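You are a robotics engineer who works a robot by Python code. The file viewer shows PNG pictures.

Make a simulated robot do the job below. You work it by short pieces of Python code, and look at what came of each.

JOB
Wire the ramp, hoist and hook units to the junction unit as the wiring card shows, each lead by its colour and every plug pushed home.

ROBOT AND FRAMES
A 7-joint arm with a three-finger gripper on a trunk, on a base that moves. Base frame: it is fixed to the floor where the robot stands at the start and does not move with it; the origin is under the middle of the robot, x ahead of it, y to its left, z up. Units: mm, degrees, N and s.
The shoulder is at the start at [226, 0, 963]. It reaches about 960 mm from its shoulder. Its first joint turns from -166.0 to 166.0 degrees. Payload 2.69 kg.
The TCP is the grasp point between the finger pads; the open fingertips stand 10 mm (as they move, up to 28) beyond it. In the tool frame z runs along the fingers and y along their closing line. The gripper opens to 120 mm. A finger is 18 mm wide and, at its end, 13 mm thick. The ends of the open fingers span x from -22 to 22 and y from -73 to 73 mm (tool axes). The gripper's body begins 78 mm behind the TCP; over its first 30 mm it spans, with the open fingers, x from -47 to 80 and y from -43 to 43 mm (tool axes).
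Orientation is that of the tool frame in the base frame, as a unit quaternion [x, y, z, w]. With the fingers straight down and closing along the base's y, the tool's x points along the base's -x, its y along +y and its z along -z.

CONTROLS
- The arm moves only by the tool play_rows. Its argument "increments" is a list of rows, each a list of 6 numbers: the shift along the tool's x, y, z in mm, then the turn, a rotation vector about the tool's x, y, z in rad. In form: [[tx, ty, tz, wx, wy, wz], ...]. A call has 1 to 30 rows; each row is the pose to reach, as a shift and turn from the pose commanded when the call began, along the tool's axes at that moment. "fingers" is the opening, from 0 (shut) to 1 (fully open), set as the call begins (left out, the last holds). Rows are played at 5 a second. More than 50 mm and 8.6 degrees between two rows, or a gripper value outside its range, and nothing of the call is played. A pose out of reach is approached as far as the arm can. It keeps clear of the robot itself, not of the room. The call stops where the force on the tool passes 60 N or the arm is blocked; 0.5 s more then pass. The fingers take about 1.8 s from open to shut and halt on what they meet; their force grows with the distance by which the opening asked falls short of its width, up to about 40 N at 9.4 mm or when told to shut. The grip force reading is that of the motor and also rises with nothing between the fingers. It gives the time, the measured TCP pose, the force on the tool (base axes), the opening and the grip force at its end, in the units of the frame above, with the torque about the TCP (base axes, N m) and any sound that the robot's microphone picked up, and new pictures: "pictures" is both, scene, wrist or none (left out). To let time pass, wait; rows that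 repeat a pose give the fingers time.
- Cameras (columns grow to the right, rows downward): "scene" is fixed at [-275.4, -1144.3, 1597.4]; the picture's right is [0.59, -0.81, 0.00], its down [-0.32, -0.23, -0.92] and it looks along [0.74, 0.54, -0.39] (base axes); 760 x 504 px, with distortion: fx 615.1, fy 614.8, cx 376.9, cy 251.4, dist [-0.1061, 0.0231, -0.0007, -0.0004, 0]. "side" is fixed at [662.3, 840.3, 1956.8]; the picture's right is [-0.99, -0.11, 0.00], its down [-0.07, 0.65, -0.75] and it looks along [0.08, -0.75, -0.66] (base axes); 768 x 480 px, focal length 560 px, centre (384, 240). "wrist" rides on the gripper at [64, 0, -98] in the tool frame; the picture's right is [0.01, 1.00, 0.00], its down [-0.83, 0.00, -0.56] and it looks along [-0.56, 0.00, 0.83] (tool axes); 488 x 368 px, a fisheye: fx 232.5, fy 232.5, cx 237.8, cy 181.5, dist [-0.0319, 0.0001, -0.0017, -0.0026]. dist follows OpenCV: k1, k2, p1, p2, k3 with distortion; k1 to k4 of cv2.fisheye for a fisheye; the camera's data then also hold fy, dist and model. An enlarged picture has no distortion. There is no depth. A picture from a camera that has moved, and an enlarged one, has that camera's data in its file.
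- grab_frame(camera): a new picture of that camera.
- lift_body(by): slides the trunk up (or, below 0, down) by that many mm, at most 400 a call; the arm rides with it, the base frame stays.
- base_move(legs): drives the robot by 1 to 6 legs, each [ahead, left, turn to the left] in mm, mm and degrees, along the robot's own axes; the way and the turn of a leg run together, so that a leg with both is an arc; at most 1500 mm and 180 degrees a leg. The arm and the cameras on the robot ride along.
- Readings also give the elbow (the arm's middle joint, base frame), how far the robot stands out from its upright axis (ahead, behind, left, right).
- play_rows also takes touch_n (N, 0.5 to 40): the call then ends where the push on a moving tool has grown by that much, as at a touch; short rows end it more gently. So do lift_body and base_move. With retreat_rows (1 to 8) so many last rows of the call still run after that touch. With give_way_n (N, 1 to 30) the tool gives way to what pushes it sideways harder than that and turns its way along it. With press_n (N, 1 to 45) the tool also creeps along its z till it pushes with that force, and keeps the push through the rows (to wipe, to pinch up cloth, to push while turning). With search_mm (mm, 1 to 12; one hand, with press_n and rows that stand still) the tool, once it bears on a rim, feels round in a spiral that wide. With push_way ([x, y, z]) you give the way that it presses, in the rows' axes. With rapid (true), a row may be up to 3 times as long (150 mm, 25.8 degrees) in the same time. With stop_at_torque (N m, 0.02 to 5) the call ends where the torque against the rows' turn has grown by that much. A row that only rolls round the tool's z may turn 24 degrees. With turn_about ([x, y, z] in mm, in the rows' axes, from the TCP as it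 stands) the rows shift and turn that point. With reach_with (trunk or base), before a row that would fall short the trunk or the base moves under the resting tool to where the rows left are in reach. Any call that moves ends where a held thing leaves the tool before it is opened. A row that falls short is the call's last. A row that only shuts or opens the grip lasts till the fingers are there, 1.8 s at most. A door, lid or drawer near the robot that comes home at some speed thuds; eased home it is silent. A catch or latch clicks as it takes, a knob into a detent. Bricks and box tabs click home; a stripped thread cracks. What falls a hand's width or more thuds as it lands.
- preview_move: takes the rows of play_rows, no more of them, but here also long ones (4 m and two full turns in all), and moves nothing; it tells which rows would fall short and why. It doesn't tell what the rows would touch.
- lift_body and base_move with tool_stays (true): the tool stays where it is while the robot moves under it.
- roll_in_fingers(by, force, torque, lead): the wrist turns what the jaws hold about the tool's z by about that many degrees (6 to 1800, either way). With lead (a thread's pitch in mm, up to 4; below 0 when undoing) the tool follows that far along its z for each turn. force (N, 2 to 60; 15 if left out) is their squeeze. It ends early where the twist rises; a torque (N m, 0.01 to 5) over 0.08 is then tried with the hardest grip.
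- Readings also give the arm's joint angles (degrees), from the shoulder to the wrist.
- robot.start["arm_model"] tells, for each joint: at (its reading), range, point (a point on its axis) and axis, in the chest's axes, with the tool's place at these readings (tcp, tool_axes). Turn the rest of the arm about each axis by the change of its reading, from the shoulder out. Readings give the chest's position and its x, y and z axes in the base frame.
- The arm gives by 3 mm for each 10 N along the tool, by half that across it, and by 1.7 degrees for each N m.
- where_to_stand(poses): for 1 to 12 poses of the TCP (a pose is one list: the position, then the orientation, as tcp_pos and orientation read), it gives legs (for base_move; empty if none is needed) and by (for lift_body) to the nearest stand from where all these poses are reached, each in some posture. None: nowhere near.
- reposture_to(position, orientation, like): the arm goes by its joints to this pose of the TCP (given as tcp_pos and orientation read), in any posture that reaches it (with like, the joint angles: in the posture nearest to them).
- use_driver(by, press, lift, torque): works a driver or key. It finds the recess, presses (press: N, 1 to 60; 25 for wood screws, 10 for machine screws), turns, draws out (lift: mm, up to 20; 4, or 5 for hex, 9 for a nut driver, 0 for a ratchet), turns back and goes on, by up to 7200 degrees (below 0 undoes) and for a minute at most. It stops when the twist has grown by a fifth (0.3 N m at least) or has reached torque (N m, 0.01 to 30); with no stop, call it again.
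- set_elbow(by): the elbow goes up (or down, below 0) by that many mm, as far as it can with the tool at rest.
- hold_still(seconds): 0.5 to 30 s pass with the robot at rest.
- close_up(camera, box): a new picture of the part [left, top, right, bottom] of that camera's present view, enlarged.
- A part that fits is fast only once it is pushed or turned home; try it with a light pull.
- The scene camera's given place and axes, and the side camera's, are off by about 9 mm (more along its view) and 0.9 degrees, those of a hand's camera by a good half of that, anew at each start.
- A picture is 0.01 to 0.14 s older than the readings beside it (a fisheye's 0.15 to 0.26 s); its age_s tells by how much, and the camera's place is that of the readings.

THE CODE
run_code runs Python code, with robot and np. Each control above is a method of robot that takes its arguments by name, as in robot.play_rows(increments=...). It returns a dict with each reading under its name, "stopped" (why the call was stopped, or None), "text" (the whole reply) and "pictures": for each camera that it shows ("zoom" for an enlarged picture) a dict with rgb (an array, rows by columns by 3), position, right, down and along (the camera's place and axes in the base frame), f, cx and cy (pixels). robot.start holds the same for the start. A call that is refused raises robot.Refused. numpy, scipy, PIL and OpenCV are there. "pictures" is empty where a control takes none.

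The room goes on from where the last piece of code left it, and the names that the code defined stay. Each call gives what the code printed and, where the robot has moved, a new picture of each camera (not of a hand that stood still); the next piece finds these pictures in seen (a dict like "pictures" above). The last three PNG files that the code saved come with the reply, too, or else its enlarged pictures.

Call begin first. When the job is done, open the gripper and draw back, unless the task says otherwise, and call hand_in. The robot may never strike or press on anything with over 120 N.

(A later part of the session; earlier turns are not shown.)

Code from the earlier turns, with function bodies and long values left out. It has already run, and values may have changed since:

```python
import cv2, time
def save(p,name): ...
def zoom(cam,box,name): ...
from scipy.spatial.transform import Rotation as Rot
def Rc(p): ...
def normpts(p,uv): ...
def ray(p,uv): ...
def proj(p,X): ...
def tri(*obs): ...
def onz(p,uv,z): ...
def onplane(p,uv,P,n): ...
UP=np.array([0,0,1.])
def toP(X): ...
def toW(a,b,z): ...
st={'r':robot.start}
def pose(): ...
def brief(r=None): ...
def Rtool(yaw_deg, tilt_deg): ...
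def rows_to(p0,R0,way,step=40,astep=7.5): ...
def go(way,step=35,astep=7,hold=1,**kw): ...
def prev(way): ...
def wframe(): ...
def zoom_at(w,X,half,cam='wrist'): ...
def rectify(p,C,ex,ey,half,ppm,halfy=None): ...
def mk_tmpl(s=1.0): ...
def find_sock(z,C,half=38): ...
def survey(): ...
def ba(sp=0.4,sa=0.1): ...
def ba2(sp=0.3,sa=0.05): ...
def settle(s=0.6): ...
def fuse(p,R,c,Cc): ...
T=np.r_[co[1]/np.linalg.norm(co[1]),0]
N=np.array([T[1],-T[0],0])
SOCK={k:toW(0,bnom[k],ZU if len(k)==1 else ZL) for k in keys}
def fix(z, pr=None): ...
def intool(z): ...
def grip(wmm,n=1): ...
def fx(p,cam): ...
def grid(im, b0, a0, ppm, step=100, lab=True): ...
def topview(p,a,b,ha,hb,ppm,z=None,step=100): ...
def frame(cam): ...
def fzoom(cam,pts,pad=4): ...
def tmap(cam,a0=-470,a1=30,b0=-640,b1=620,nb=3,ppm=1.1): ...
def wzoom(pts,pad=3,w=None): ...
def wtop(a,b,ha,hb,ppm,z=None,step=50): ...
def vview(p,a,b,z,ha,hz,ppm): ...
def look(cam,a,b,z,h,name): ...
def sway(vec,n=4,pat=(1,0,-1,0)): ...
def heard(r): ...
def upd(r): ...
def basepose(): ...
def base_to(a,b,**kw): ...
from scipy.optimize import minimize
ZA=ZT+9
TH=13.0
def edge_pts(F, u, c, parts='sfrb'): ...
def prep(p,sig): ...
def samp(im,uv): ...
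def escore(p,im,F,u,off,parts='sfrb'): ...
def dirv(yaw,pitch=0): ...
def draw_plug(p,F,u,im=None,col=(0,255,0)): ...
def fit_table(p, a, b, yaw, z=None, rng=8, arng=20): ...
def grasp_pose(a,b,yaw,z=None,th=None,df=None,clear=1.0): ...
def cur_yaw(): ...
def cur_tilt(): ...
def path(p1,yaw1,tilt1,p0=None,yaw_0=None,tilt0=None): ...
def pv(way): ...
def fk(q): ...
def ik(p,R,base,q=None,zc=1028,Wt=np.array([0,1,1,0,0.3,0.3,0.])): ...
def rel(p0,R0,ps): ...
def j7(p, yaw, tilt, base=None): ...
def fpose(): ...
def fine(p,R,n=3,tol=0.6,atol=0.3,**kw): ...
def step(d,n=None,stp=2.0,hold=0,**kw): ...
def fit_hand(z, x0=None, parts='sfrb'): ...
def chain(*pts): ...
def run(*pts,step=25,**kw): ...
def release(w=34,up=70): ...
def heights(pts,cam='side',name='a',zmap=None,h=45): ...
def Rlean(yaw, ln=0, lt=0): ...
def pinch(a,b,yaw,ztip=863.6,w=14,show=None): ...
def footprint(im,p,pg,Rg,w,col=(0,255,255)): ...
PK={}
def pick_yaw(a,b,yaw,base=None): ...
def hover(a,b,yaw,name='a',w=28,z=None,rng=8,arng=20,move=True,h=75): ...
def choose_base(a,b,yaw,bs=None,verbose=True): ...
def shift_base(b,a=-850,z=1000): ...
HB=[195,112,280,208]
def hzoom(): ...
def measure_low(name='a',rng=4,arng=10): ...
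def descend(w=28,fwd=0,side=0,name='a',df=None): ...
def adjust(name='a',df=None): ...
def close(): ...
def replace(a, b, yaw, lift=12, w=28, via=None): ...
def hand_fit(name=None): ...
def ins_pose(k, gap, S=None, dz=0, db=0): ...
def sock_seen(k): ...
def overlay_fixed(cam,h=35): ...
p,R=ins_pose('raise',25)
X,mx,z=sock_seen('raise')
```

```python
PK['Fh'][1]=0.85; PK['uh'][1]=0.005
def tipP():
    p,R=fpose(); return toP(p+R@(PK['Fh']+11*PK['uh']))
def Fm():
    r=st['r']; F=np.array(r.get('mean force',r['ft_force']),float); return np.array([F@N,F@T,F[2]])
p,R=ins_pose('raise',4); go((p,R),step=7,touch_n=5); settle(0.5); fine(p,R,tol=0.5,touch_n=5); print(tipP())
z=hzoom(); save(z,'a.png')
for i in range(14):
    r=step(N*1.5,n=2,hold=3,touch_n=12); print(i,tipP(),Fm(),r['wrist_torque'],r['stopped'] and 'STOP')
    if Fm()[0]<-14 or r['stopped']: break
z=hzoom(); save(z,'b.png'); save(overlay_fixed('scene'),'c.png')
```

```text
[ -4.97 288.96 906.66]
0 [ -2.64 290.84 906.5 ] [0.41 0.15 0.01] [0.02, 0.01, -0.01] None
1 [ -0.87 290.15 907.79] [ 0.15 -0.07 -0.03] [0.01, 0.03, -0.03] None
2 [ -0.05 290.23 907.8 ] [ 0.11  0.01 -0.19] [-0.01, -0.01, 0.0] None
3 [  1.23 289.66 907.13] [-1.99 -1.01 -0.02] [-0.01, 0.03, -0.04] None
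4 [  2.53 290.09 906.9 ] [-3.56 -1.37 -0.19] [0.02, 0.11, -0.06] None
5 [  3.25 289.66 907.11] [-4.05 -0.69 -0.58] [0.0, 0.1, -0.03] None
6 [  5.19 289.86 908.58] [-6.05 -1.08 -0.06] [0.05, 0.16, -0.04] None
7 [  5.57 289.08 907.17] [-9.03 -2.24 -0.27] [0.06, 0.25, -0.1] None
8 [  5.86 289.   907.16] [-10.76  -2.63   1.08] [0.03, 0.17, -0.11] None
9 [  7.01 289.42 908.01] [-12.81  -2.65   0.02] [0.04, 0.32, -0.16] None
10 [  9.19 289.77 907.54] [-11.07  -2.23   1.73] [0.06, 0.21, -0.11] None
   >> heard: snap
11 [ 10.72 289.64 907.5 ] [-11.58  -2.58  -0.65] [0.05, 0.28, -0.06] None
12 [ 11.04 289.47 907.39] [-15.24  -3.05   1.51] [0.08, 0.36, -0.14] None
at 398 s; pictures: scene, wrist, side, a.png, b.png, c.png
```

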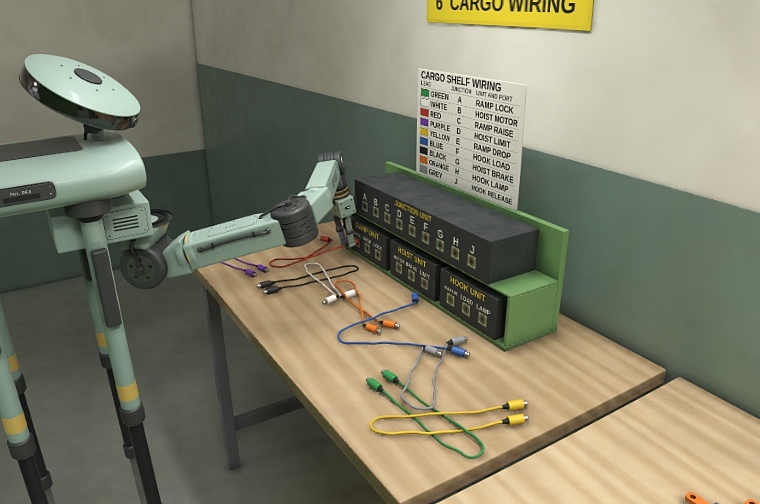

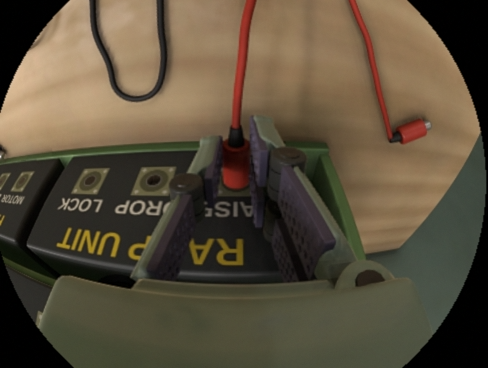

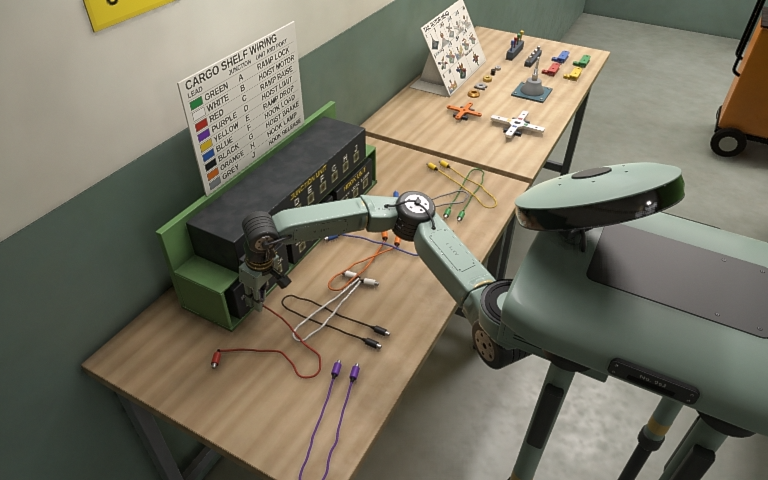

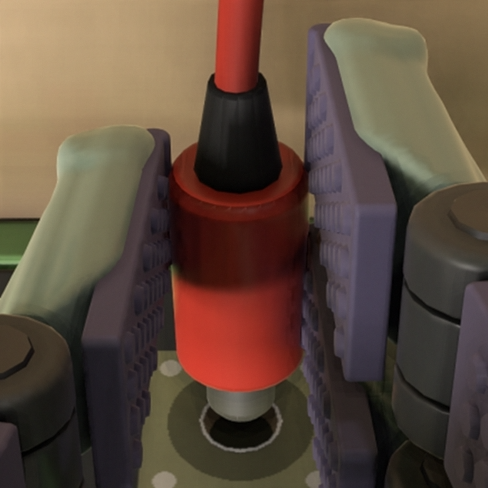

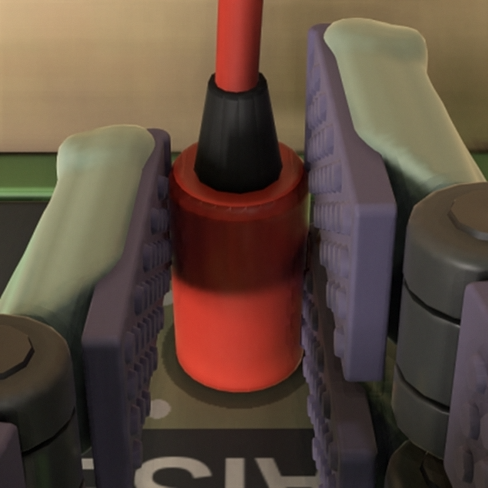

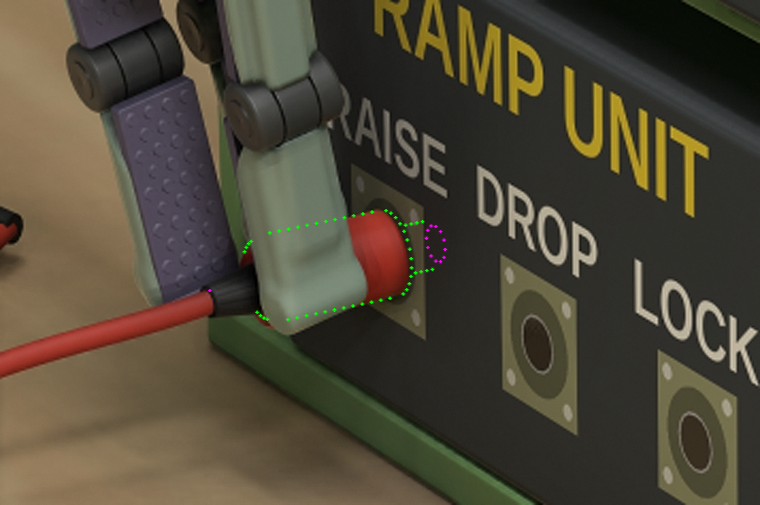

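```python
for d in (3,2,1.5,1):
    r=step(-N*d,n=2,hold=3); print(tipP(),Fm(),r['stopped'])
    if Fm()[0]>2: break
step(N*Fm()[0]*0.35,n=1,hold=2); print(Fm())
grip(32); settle(0.5); p,R=pose(); go((p+UP*45-N*22,R),step=10,touch_n=6); settle(0.7); brief()
def seat_view(k,name='a'):
    S=SOCK[k]; ims=[]
    for cam in('scene','side'):
        z=fzoom(cam,[S-N*15+N*i*32+T*j*25+UP*l*15 for i in(-1,1) for j in(-1,1) for l in(-1,1)]); im=draw_plug(z,S,N)
        ims.append(cv2.resize(im,(570,375)))
    save(np.hstack(ims),name+'.png')
seat_view('raise')
```

```text
[ 10.85 289.15 907.4 ] [-7.1  -1.27  1.41] None
[ 10.71 289.52 908.18] [-0.71 -0.74  1.31] None
[ 10.63 289.59 908.18] [ 2.66 -0.91  0.7 ] None
[ 0.43 -0.71  0.69]
t 406.3 P [-52.35 288.31 976.1 ] F(n,t,z) [0. 0. 0.] w 32.4 gf 0.0 stop None J [  37.  107.  -80.   90.  -83.   92. -125.] elb [-328.   15. 1136.] {}
at 406 s; pictures: scene, wrist, side, a.png
```

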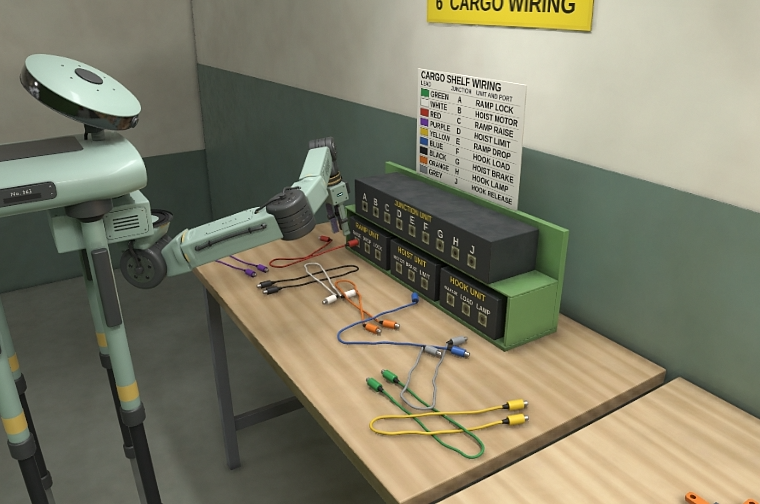

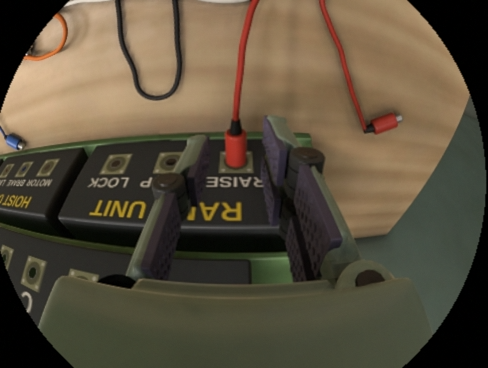

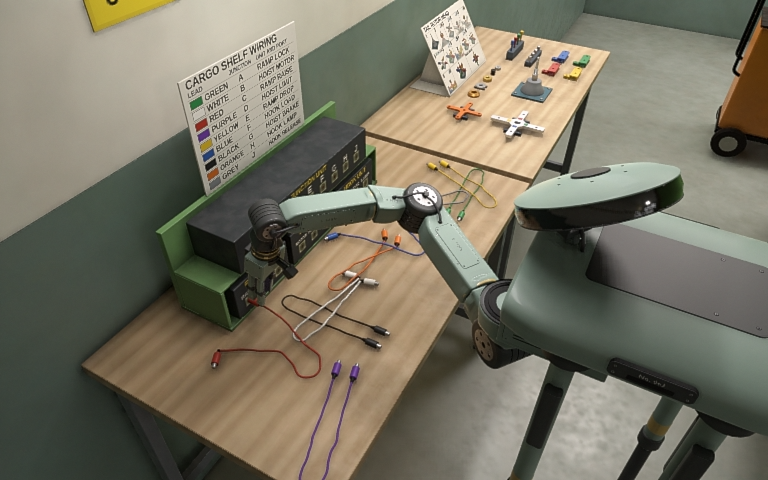

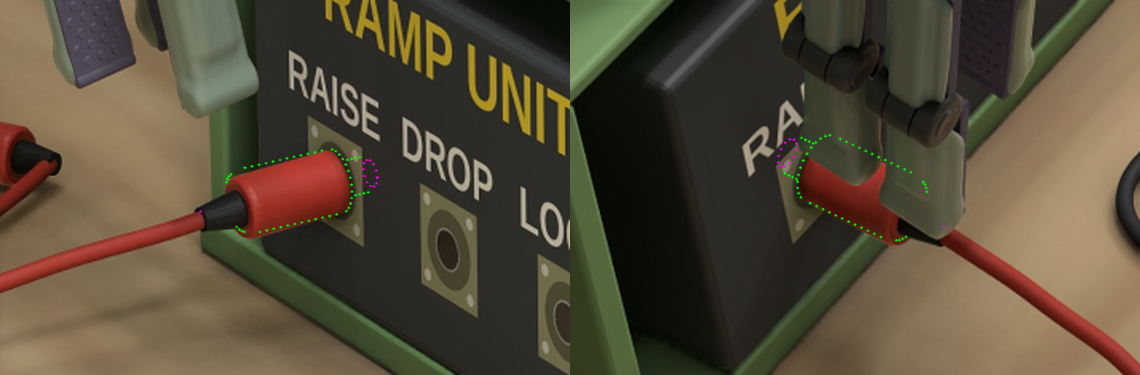

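```python
def park(z=1040,a=-230):
    b=basepose()[1]; p=toP(pose()[0]); run((min(p[0],-90),p[1],max(p[2],1000),cur_yaw(),cur_tilt()),(a,b,z,0,0))
park(); base_to(-850,-180); grip(110); run((-190,-200,1010,0,-10)); settle(0.8); brief()
save(wtop(-160,-200,150,170,3),'a.png')
```

```text
base [-849.2 -179.3    0.3] None
t 415.7 P [-188.93 -201.04 1009.6 ] F(n,t,z) [-0.67  0.05 -0.5 ] w 110.1 gf 0.0 stop None J [  56.  109.  -74.   99.  -61.  109. -130.] elb [-403. -439. 1151.] {}
at 416 s; pictures: scene, wrist, side, a.png
```

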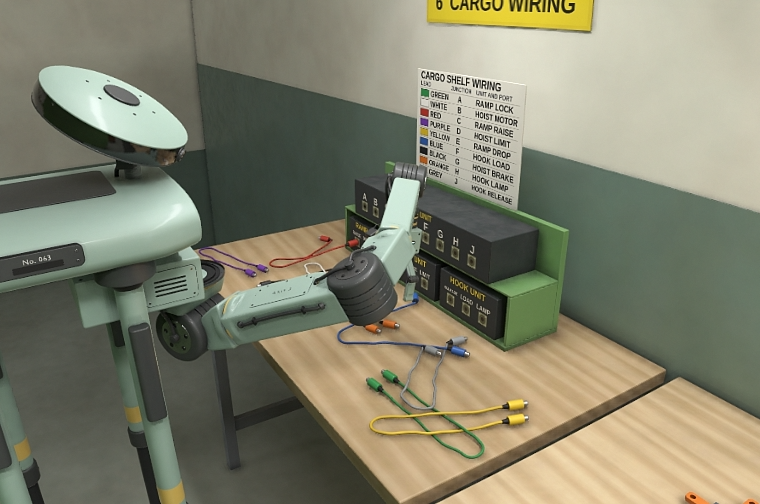

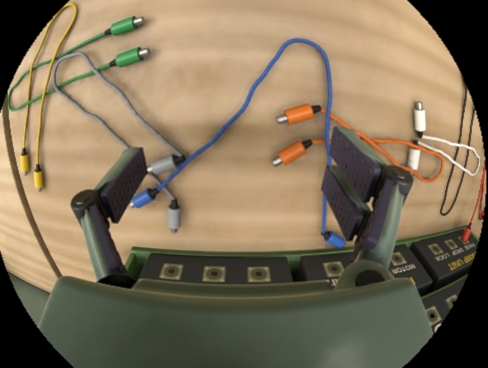

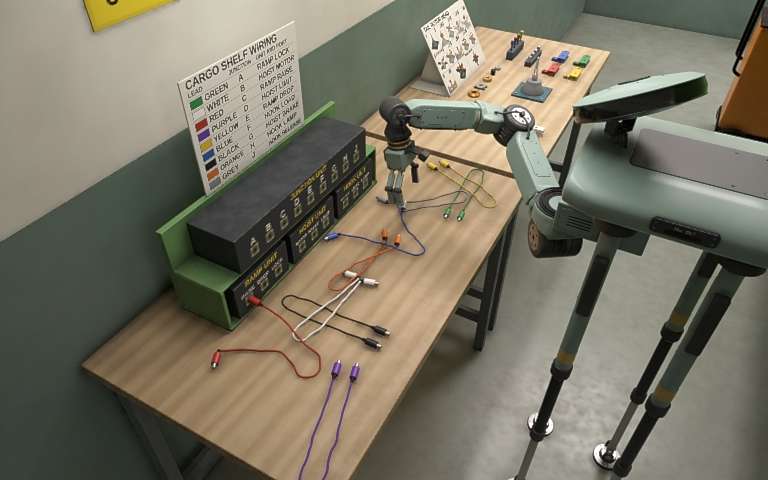

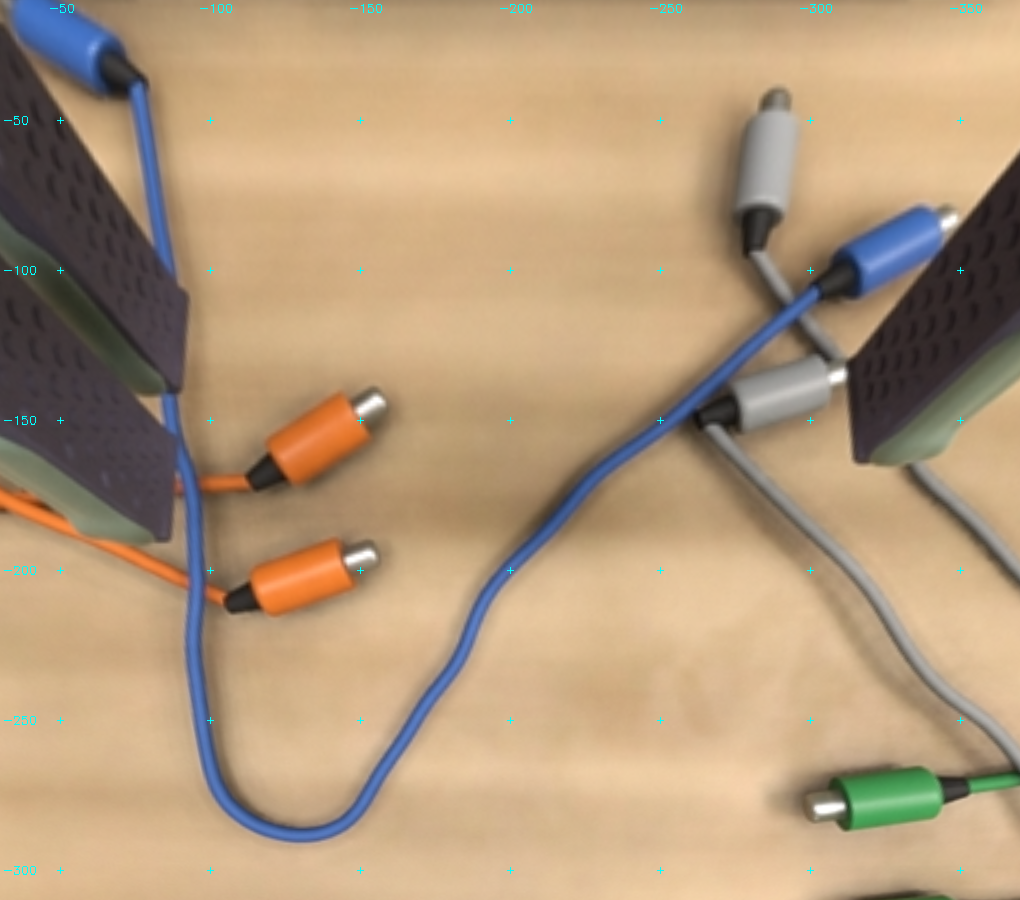

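```python
import inspect
_edge=edge_pts
def edge_pts(F,u,c,parts='sfrb',RB=8.75):
    v=F-c; n=v-(v@u)*u; d=np.linalg.norm(n); n=n/d; s=np.cross(u,n); P=[];Nn=[];W=[]
    def side(r,ts,w):
        for sg in(-1,1):
            o=sg*s*np.sqrt(1-r*r/d/d)-n*r/d
            for t in ts: P.append(F+u*t+o*r); Nn.append(o); W.append(w)
    def arc(r,t,near,out,w,angs):
        for a in np.radians(angs):
            o=(-n if near else n)*np.cos(a)+s*np.sin(a); tg=np.cross(u,o); X=F+u*t+o*r
            m=np.cross(tg,X-c); m/=np.linalg.norm(m); m*=np.sign(m@u*out) or 1
            P.append(X); Nn.append(m); W.append(w)
    if 's' in parts: side(RB,np.linspace(-26,-2,12),1)
    if 'h' in parts: side(RB,np.linspace(-26,-2,8),0.4); side(4.7,np.linspace(7.5,9.5,3),2.0)
    if 'f' in parts:
        behind=(v@u)>0; arc(RB,0,behind,1,1.3,np.linspace(-75,75,13) if behind else [-80,-70,-60,-50,50,60,70,80])
    if 'r' in parts:
        near=((F-30*u-c)@u)<0; arc(7.8,-29.5,near,-1,0.6,np.linspace(-70,70,9) if near else [-80,-70,-60,-50,50,60,70,80])
    if 'b' in parts: side(4.7,np.linspace(6,9,4),0.8)
    return np.array(P),np.array(Nn),np.array(W)
def hand_fit(name=None):
    z=hzoom(); zt=intool(z); F0=PK['F'].copy(); F0[1]=0.6; u0=PK['u'].copy(); u0[1]=0; u0/=np.linalg.norm(u0)
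    def pl(v):
        u=u0+np.array([0,np.radians(v[2]),0]); return F0+u0*v[0]+np.array([0,v[1],0]),u/np.linalg.norm(u)
    x=np.zeros(3); ppm=zt['f']/150
    for sig,off,sc in((0.6,0.9,1),(0.25,0.45,0.4)):
        im=prep(zt,sig*ppm); f=lambda v:-escore(zt,im,*pl(v),off,'hf')+0.05*v[2]**2
        s=minimize(f,x,method='Nelder-Mead',options=dict(initial_simplex=x+np.vstack([np.zeros(3),np.diag([1,.5,1.5])*sc]),xatol=0.02,fatol=1e-4)); x=s.x
    PK['Fh'],PK['uh']=pl(x); PK['im1']=draw_plug(zt,*pl(x)); PK['raw1']=z['rgb']; print('in hand',x,round(-s.fun,2),PK['Fh'])
    if name: save(np.hstack([PK['im0'],PK['im1']]),name+'.png')
    return x
hover(-93,-327,-62,w=24)
```

```text
plug [ -95.72 -322.96  -61.08] 5.92
t 420.8 P [-101.38 -312.36  968.5 ] F(n,t,z) [-0.68 -0.18 -0.8 ] w 45.6 gf 0.0 stop None J [ 62. 112. -84.  96. -80.  95. -82.] elb [-435. -455. 1164.] {}
at 421 s; pictures: scene, wrist, side, a.png
```

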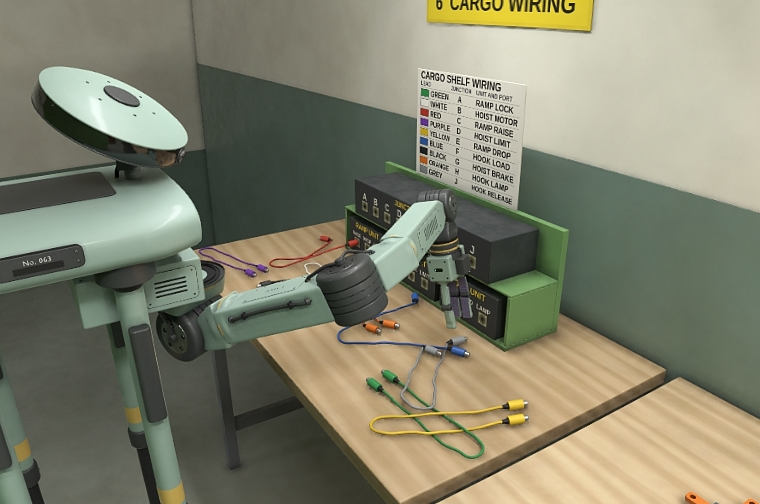

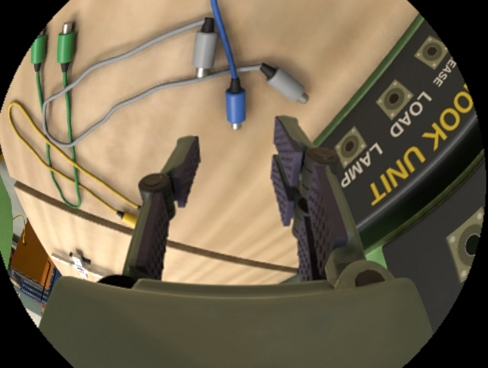

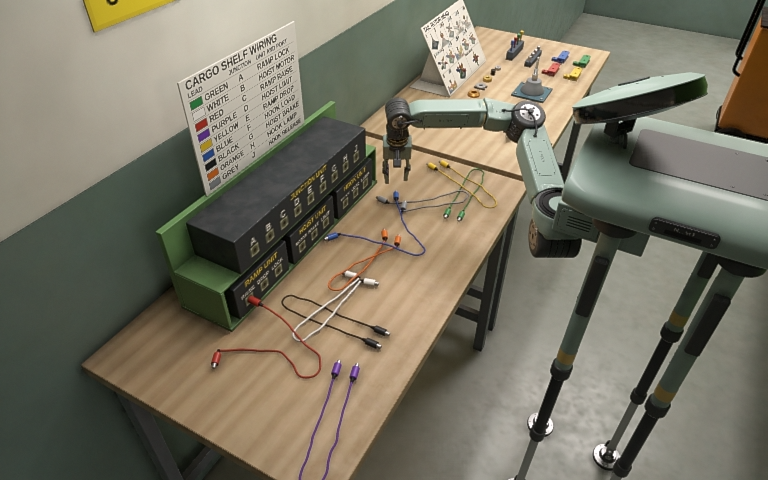

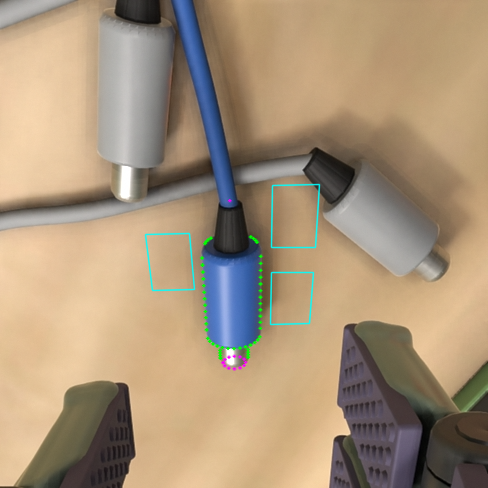

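```python
def grab(w=25,fwd=0,side=0,lift=35,name='a'):
    descend(w,fwd,side,name=None)
    for i in range(2):
        if not(28.6<PK['df']<31.0) or abs(PK['F'][1])>2.5 or abs(PK['u'][1])>0.12: adjust(None)
    if not(28.3<PK['df']<31.5): save(PK['im0'],name+'.png'); raise RuntimeError('df')
    close(); step(UP*lift,stp=7); settle(0.7); hand_fit(name)
def present(k,*via,name='b',gap=22,step_=16):
    p,R=ins_pose(k,gap)
    if via: run(*via,step=step_)
    go([(p+UP*25-N*8,R),(p,R)],step=12,touch_n=6); settle(0.6); hand_fit(); p,R=ins_pose(k,gap); fine(p,R,tol=0.8,n=2); brief()
    X,mx,z=sock_seen(k); print('socket',None if X is None else toP(X)-toP(SOCK[k]),round(mx,2)); PK['S']=X if (mx>0.75 and np.linalg.norm(X-SOCK[k])<3) else SOCK[k]
    save(np.hstack([draw_plug(z,z['tp']+z['tR']@PK['Fh'],z['tR']@PK['uh']),cv2.resize(overlay_fixed('scene'),(734,488))]),name+'.png')
def push(k,dz=0,db=0,fmax=16):
    S=0.5*(PK['S']+SOCK[k]); p,R=ins_pose(k,4,S,dz,db); go((p,R),step=7,touch_n=5); settle(0.5); fine(p,R,tol=0.6,n=2,touch_n=5); print('tip',tipP()-toP(S))
    snap=False
    r=step(N*9,stp=1,hold=3,touch_n=9); t=tipP()-toP(S); print('tip',t,Fm(),bool(r['stopped']))
    if t[0]<2.0: print('NOT ENTERED'); return False
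    for i in range(7):
        d=5 if i==0 else 2
        r=step(N*d,stp=1,hold=3,touch_n=18); snap|='snap' in r['text']; t=tipP()-toP(S); print('tip',t,Fm(),bool(r['stopped']))
        if (snap and Fm()[0]<-13.5) or Fm()[0]<-fmax-4: break
    print('snap',snap); return snap
def ease(k,name='c',back=22,up=45,w=30):
    r=step(N*(Fm()[0]*0.33),n=3,hold=3)
    for i in range(5):
        if Fm()[0]>1.8: break
        r=step(-N*max(0.7,(2.5-Fm()[0])*0.3),n=1,hold=3)
    print('pull',tipP()-toP(SOCK[k]),Fm())
    step(N*Fm()[0]*0.4,n=1,hold=2)
    grip(w); settle(0.5); p,R=pose(); go([(p+UP*up-N*back*0.6,R),(p+UP*(up+30)-N*(back+40),R)],step=12,touch_n=6); settle(0.7); brief(); seat_view(k,name)
grab(24,lift=45)
present('load',(-100,-270,965,-25,TH))
```

```text
plug [ -95.86 -319.41  -61.96] 5.66 F [-20.48   1.05  27.11] u [-0.97 -0.01  0.22] df 26.0 tcp z 892.9
plug [ -94.78 -317.36  -62.22] 5.64 F [-22.74   2.67  28.69] u [-0.97 -0.    0.22] df 28.6 tcp z 893.9
plug [ -92.4  -314.57  -64.22] 5.68 F [-21.79   2.24  28.43] u [-0.97 -0.04  0.22] df 27.4 tcp z 893.9
Traceback (most recent call last):
  File "code67", line 32, in <module>
    grab(24,lift=45)
    ~~~~^^^^^^^^^^^^
  File "code67", line 6, in grab
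    if not(28.3<PK['df']<31.5): save(PK['im0'],name+'.png'); raise RuntimeError('df')
                                                             ^^^^^^^^^^^^^^^^^^^^^^^^
RuntimeError: df
at 432 s; pictures: scene, wrist, side, a.png
```

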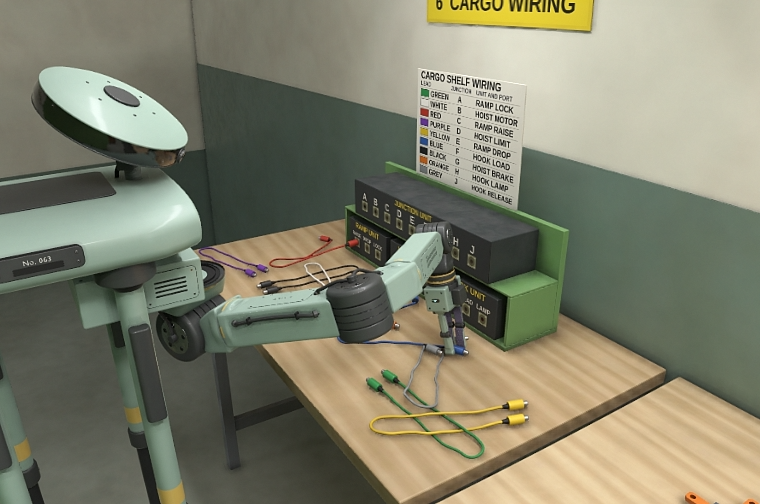

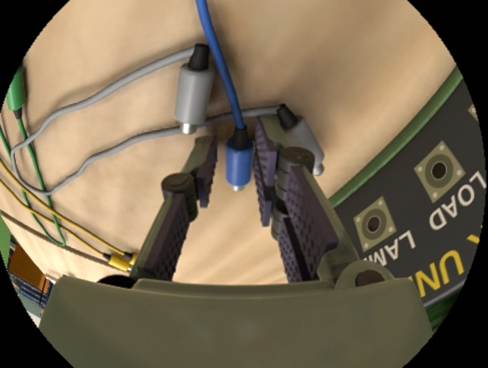

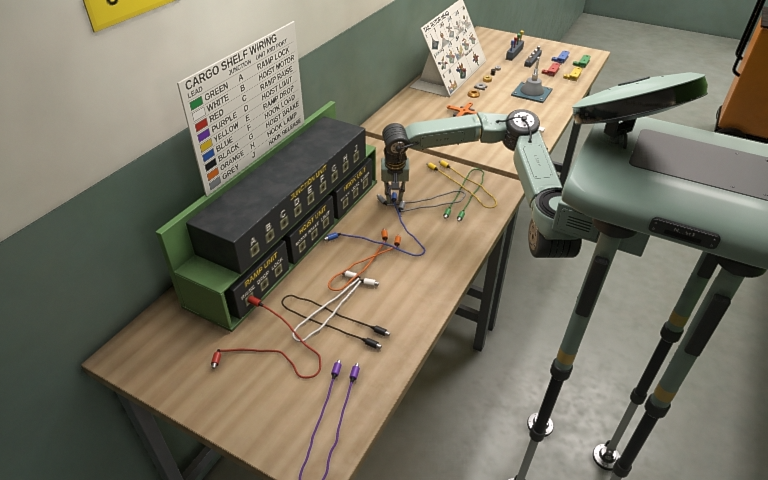

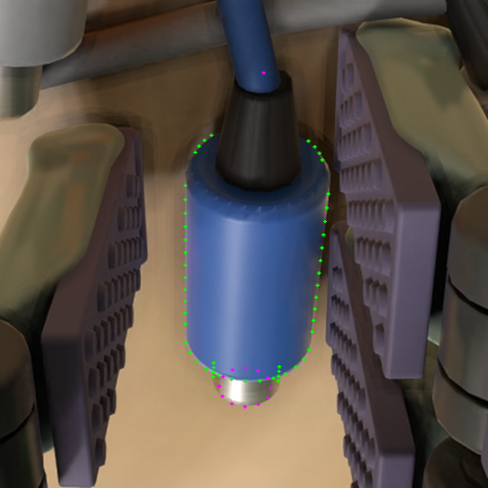

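```python
def regrab(lift=35,name='a'):
    for i in range(3):
        if not(28.6<PK['df']<31.0) or abs(PK['F'][1])>2.5 or abs(PK['u'][1])>0.12: adjust(None)
    if not(28.3<PK['df']<31.5): save(PK['im0'],name+'.png'); raise RuntimeError('df')
    close(); step(UP*lift,stp=7); settle(0.7); hand_fit(name)
close(); replace(-85,-222,-10,lift=35); regrab()
present('load')
```

```text
closed 17.8 40.3
plug [ -80.09 -226.84  -26.53] 5.49 F [-25.52  -7.66  29.5 ] u [-0.94 -0.28  0.22] df 32.4 tcp z 894.0
plug [ -80.59 -226.3   -27.07] 5.56 F [-23.76   0.69  28.56] u [-0.97 -0.01  0.23] df 29.6 tcp z 893.4
closed 17.5 40.0
in hand [ 0.03  0.22 -0.01] 5.72 [-23.79   0.82  28.56]
in hand [ 0.87 -0.05 -0.22] 5.01 [-24.61   0.55  28.75]
t 453.3 P [ -63.91 -231.36  930.5 ] F(n,t,z) [-1.22 -0.18 -0.3 ] w 17.5 gf 39.5 stop None J [  57.  103.  -82.   98.  -85.   86. -137.] elb [-402. -453. 1112.] {}
socket [-0.   -1.24 -0.28] 0.89
at 453 s; pictures: scene, wrist, side, a.png, b.png
```

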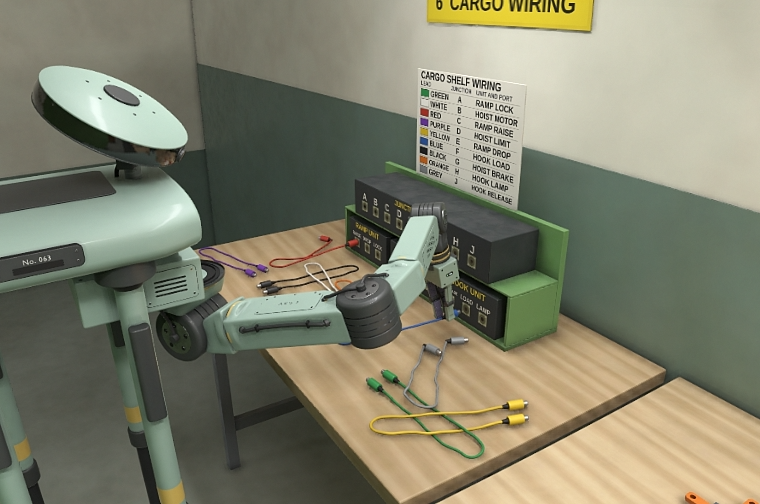

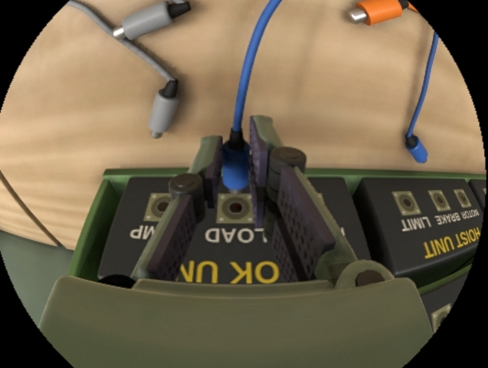

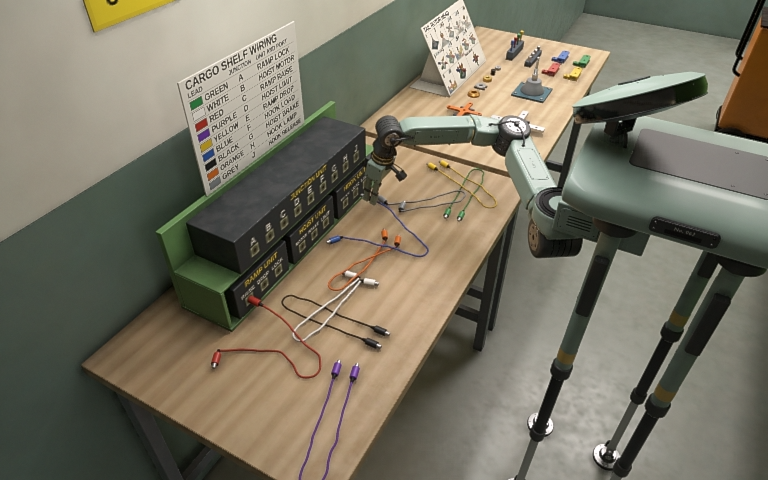

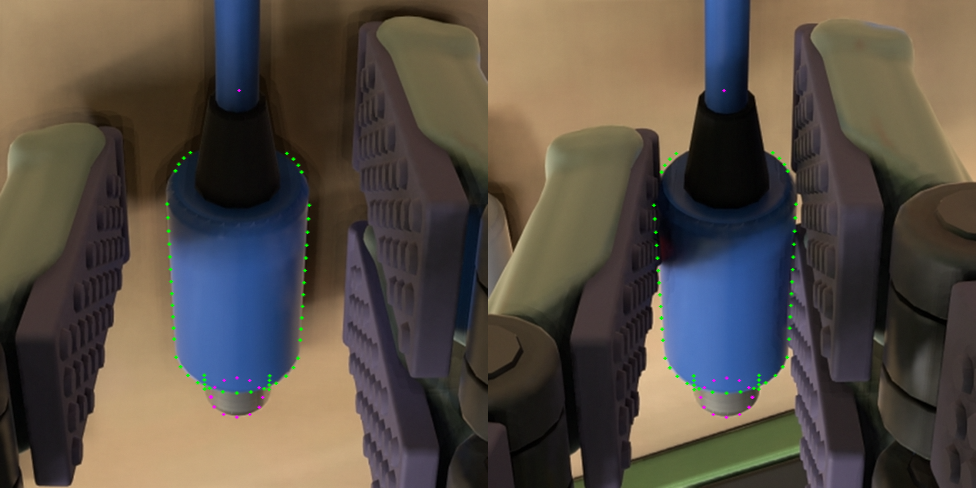

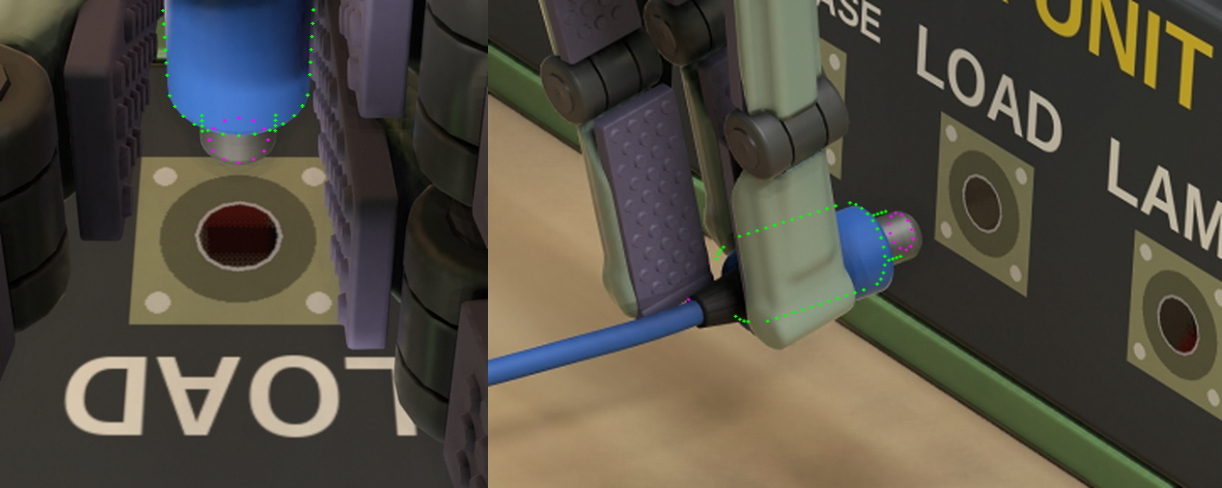

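```python
if push('load',dz=0.6): ease('load')
```

```text
tip [-3.49 -0.71  0.88]
tip [2.81 0.49 1.57] [-8.34  1.16  1.45] False
   >> heard: snap
tip [ 7.69 -0.28  1.62] [-10.22   2.37   1.27] False
tip [7.76 0.88 1.29] [-11.6    2.28   1.12] False
tip [8.09 1.02 1.13] [-19.08   1.17   1.39] False
snap True
pull [8.33 0.42 1.15] [ 4.76  2.9  -0.41]
t 474.6 P [ -93.94 -232.59 1006.8 ] F(n,t,z) [-0.97  0.25 -0.2 ] w 30.4 gf 0.1 stop None J [  60.  108.  -74.   99.  -79.   92. -137.] elb [-425. -452. 1153.] {}
at 475 s; pictures: scene, wrist, side, c.png
```

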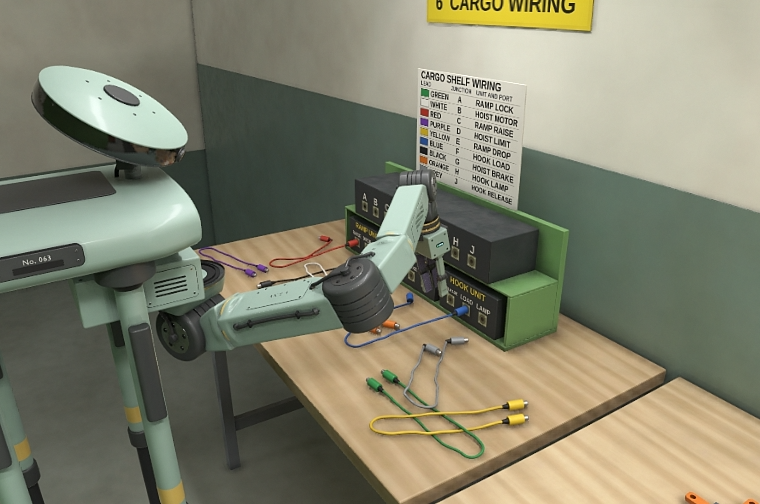

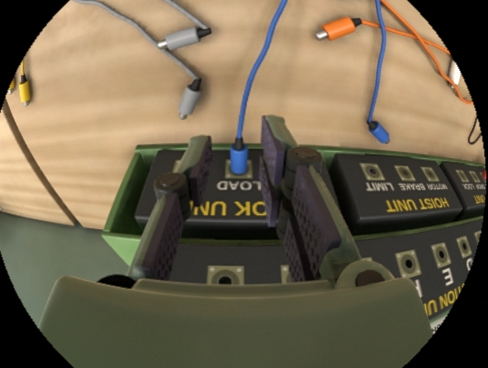

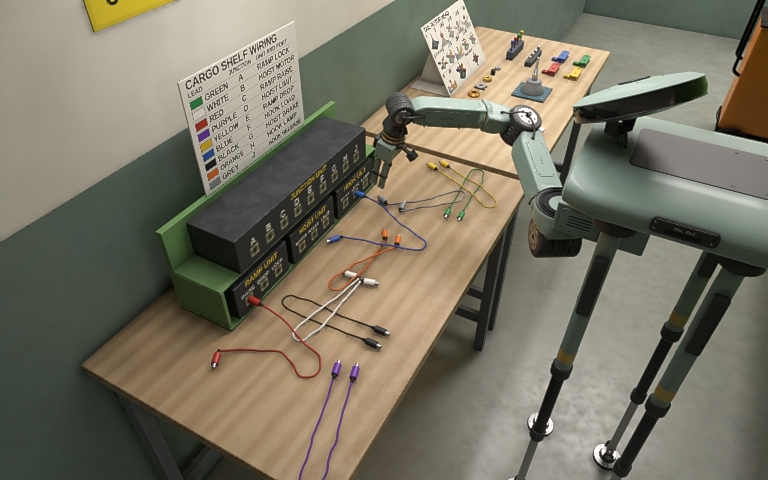

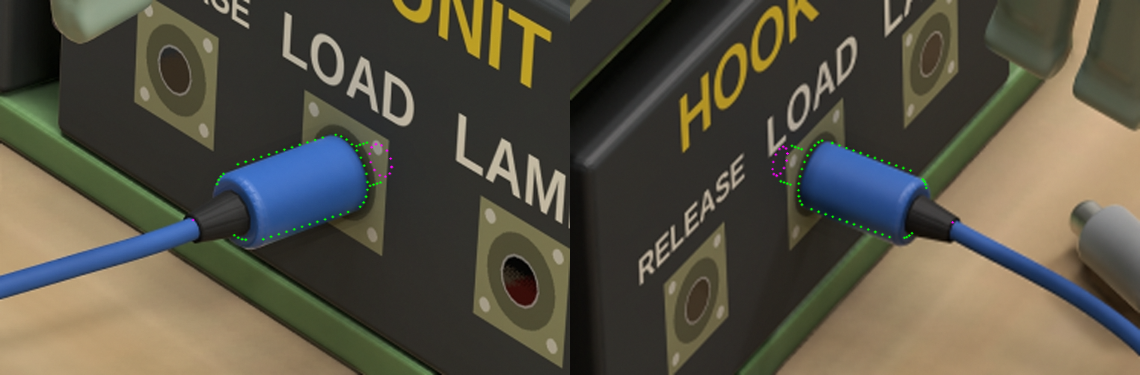

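```python
def ease(k,name='c',back=22,up=45,w=30):
    r=step(N*(Fm()[0]*0.24),n=3,hold=3)
    for i in range(6):
        if Fm()[0]>1.5: break
        r=step(-N*max(0.7,(2.0-Fm()[0])*0.25),n=1,hold=3)
    print('pull',tipP()-toP(SOCK[k]),Fm())
    step(N*Fm()[0]*0.35,n=1,hold=2)
    grip(w); settle(0.5); p,R=pose(); go([(p+UP*up-N*back*0.6,R),(p+UP*(up+30)-N*(back+40),R)],step=12,touch_n=6); settle(0.7); brief(); seat_view(k,name)
grip(90); run((-170,-100,1010,0,-8)); settle(0.8)
save(wtop(-170,-100,150,130,3),'a.png')
```

```text
at 479 s; pictures: scene, wrist, side, a.png
```

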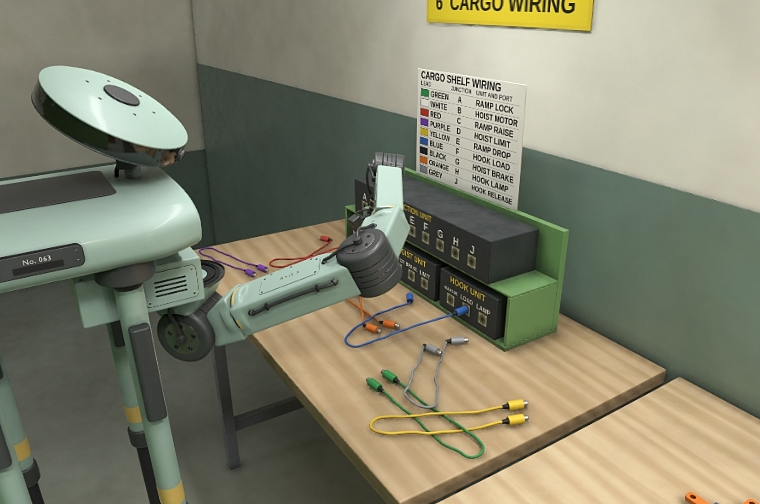

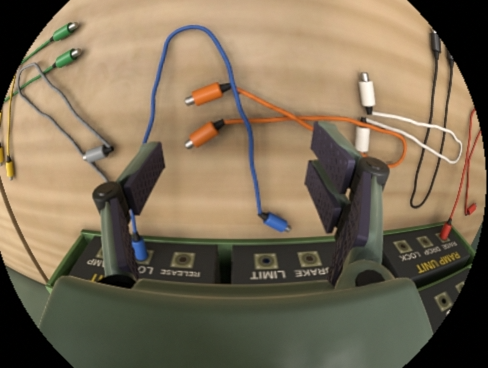

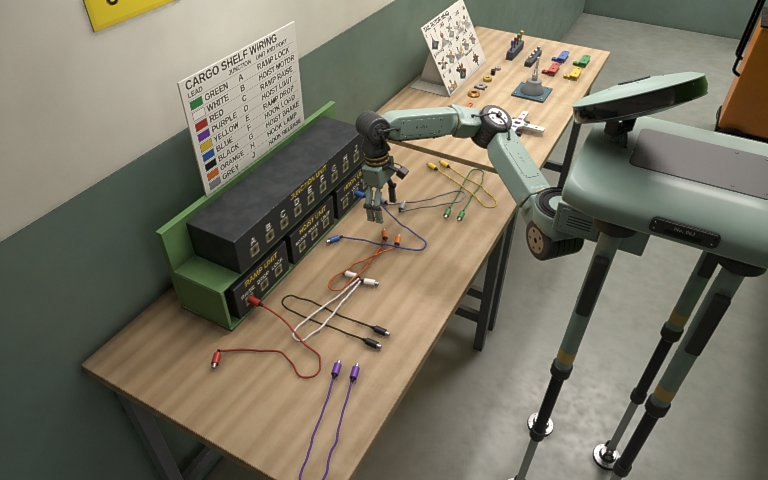

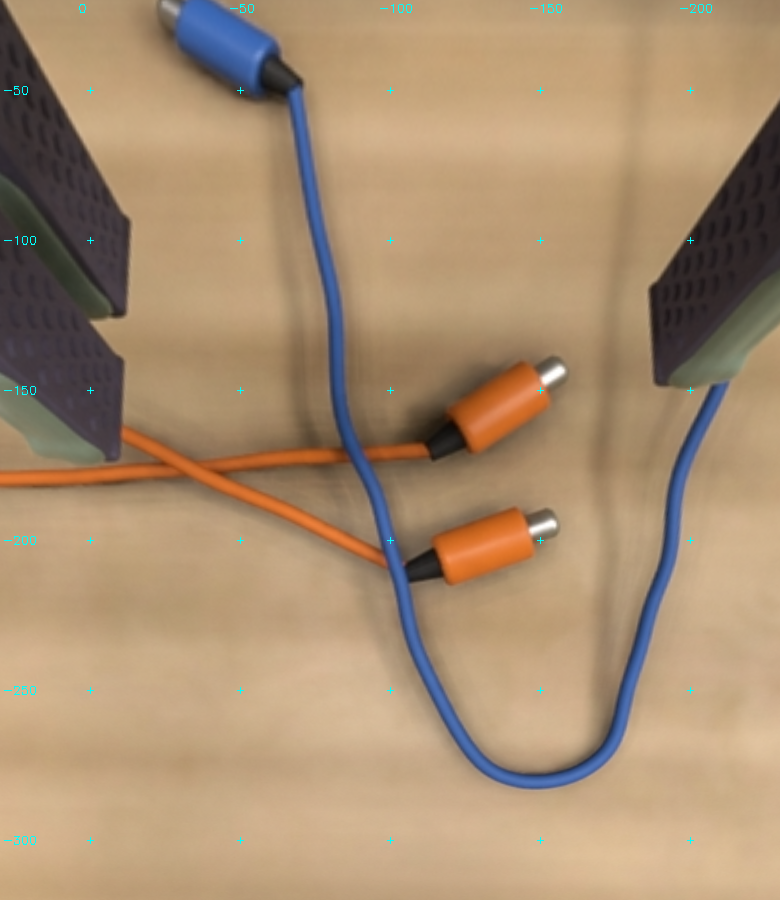

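```python
pinch(-108,-79,-170,ztip=865,w=18)
run((-125,-75,950,-170,0),(-150,-60,1000,-165,0),(-250,-10,1000,-130,0),(-340,10,985,-100,0),step=14); settle(); brief()
look('side',-280,-80,900,170,'a');
```

```text
OFF by 3.2 mm 0.5 deg
OFF by 3.2 mm 0.3 deg
t 494.5 P [-109.18  -78.75  890.9 ] F(n,t,z) [-0.09 -0.04 -0.8 ] w 3.1 gf 39.7 stop None J [ 39. 106. -90.  96. -74.  89.  47.] elb [-332. -368. 1124.] {}
t 501.4 P [-339.54    9.57  986.1 ] F(n,t,z) [ 0.52  0.32 -1.4 ] w 3.1 gf 40.3 stop None J [ 35. 108. -66. 126. -61.  98.  17.] elb [-324. -344. 1152.] {}
at 501 s; pictures: scene, wrist, side, a.png
```

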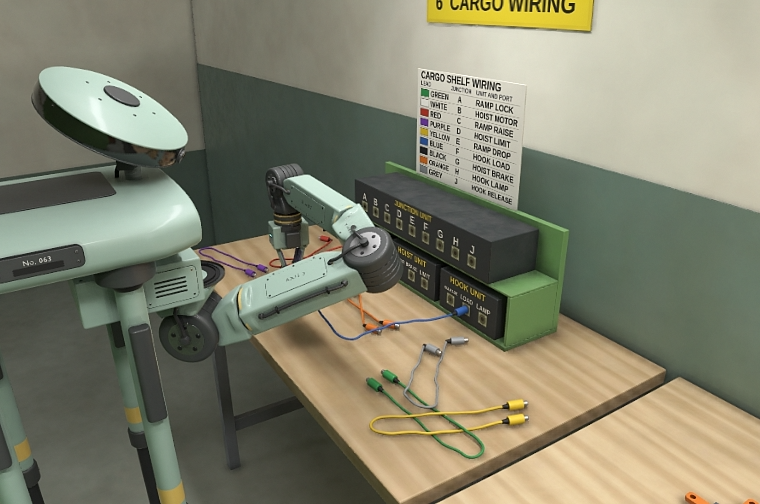

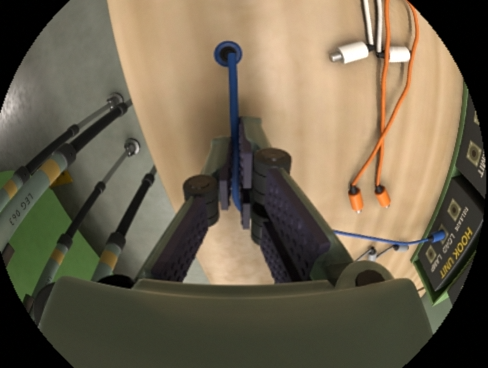

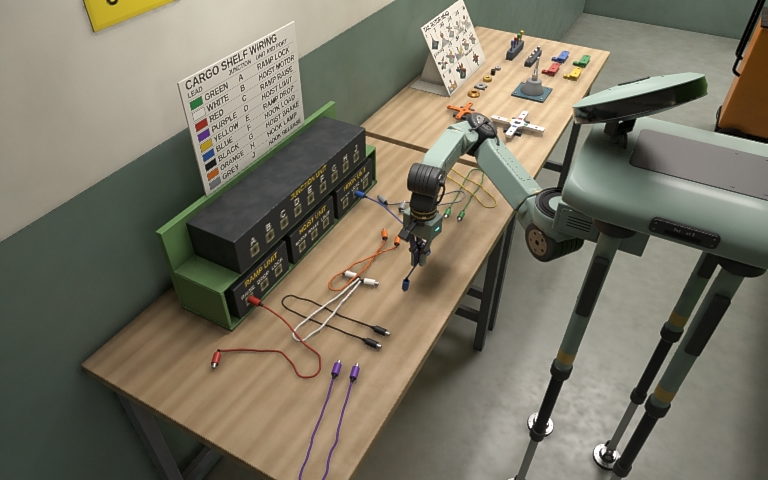

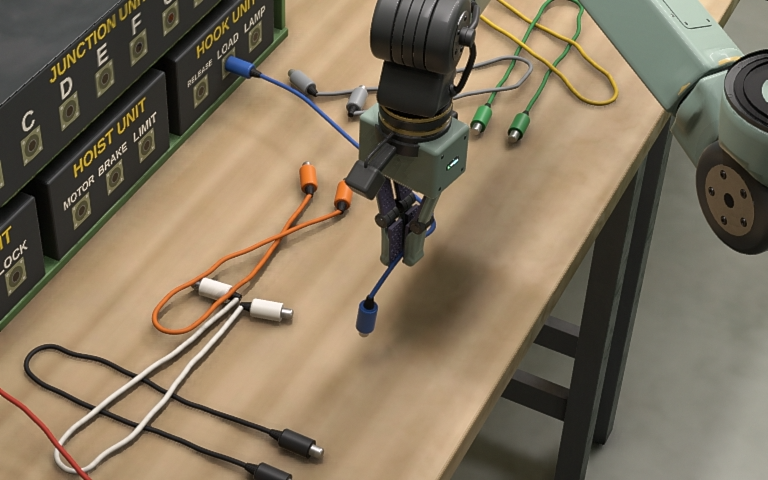

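```python
run((-315,-5,953,-100,0),(-345,-12,935,-98,0),(-365,-20,910,-96,0),(-368,-25,897,-95,0),step=8); settle(0.5); release(26,110); grip(90)
run((-260,-120,1030,-20,-5)); settle(0.8); brief()
save(wtop(-240,-130,190,230,2.2),'a.png')
```

```text
t 516.9 P [-259.19 -118.82 1028.8 ] F(n,t,z) [ 0.52 -0.22  0.3 ] w 90.5 gf 0.1 stop None J [ 54. 108. -64. 113. -57. 106. -91.] elb [-397. -430. 1151.] {}
at 517 s; pictures: scene, wrist, side, a.png
```

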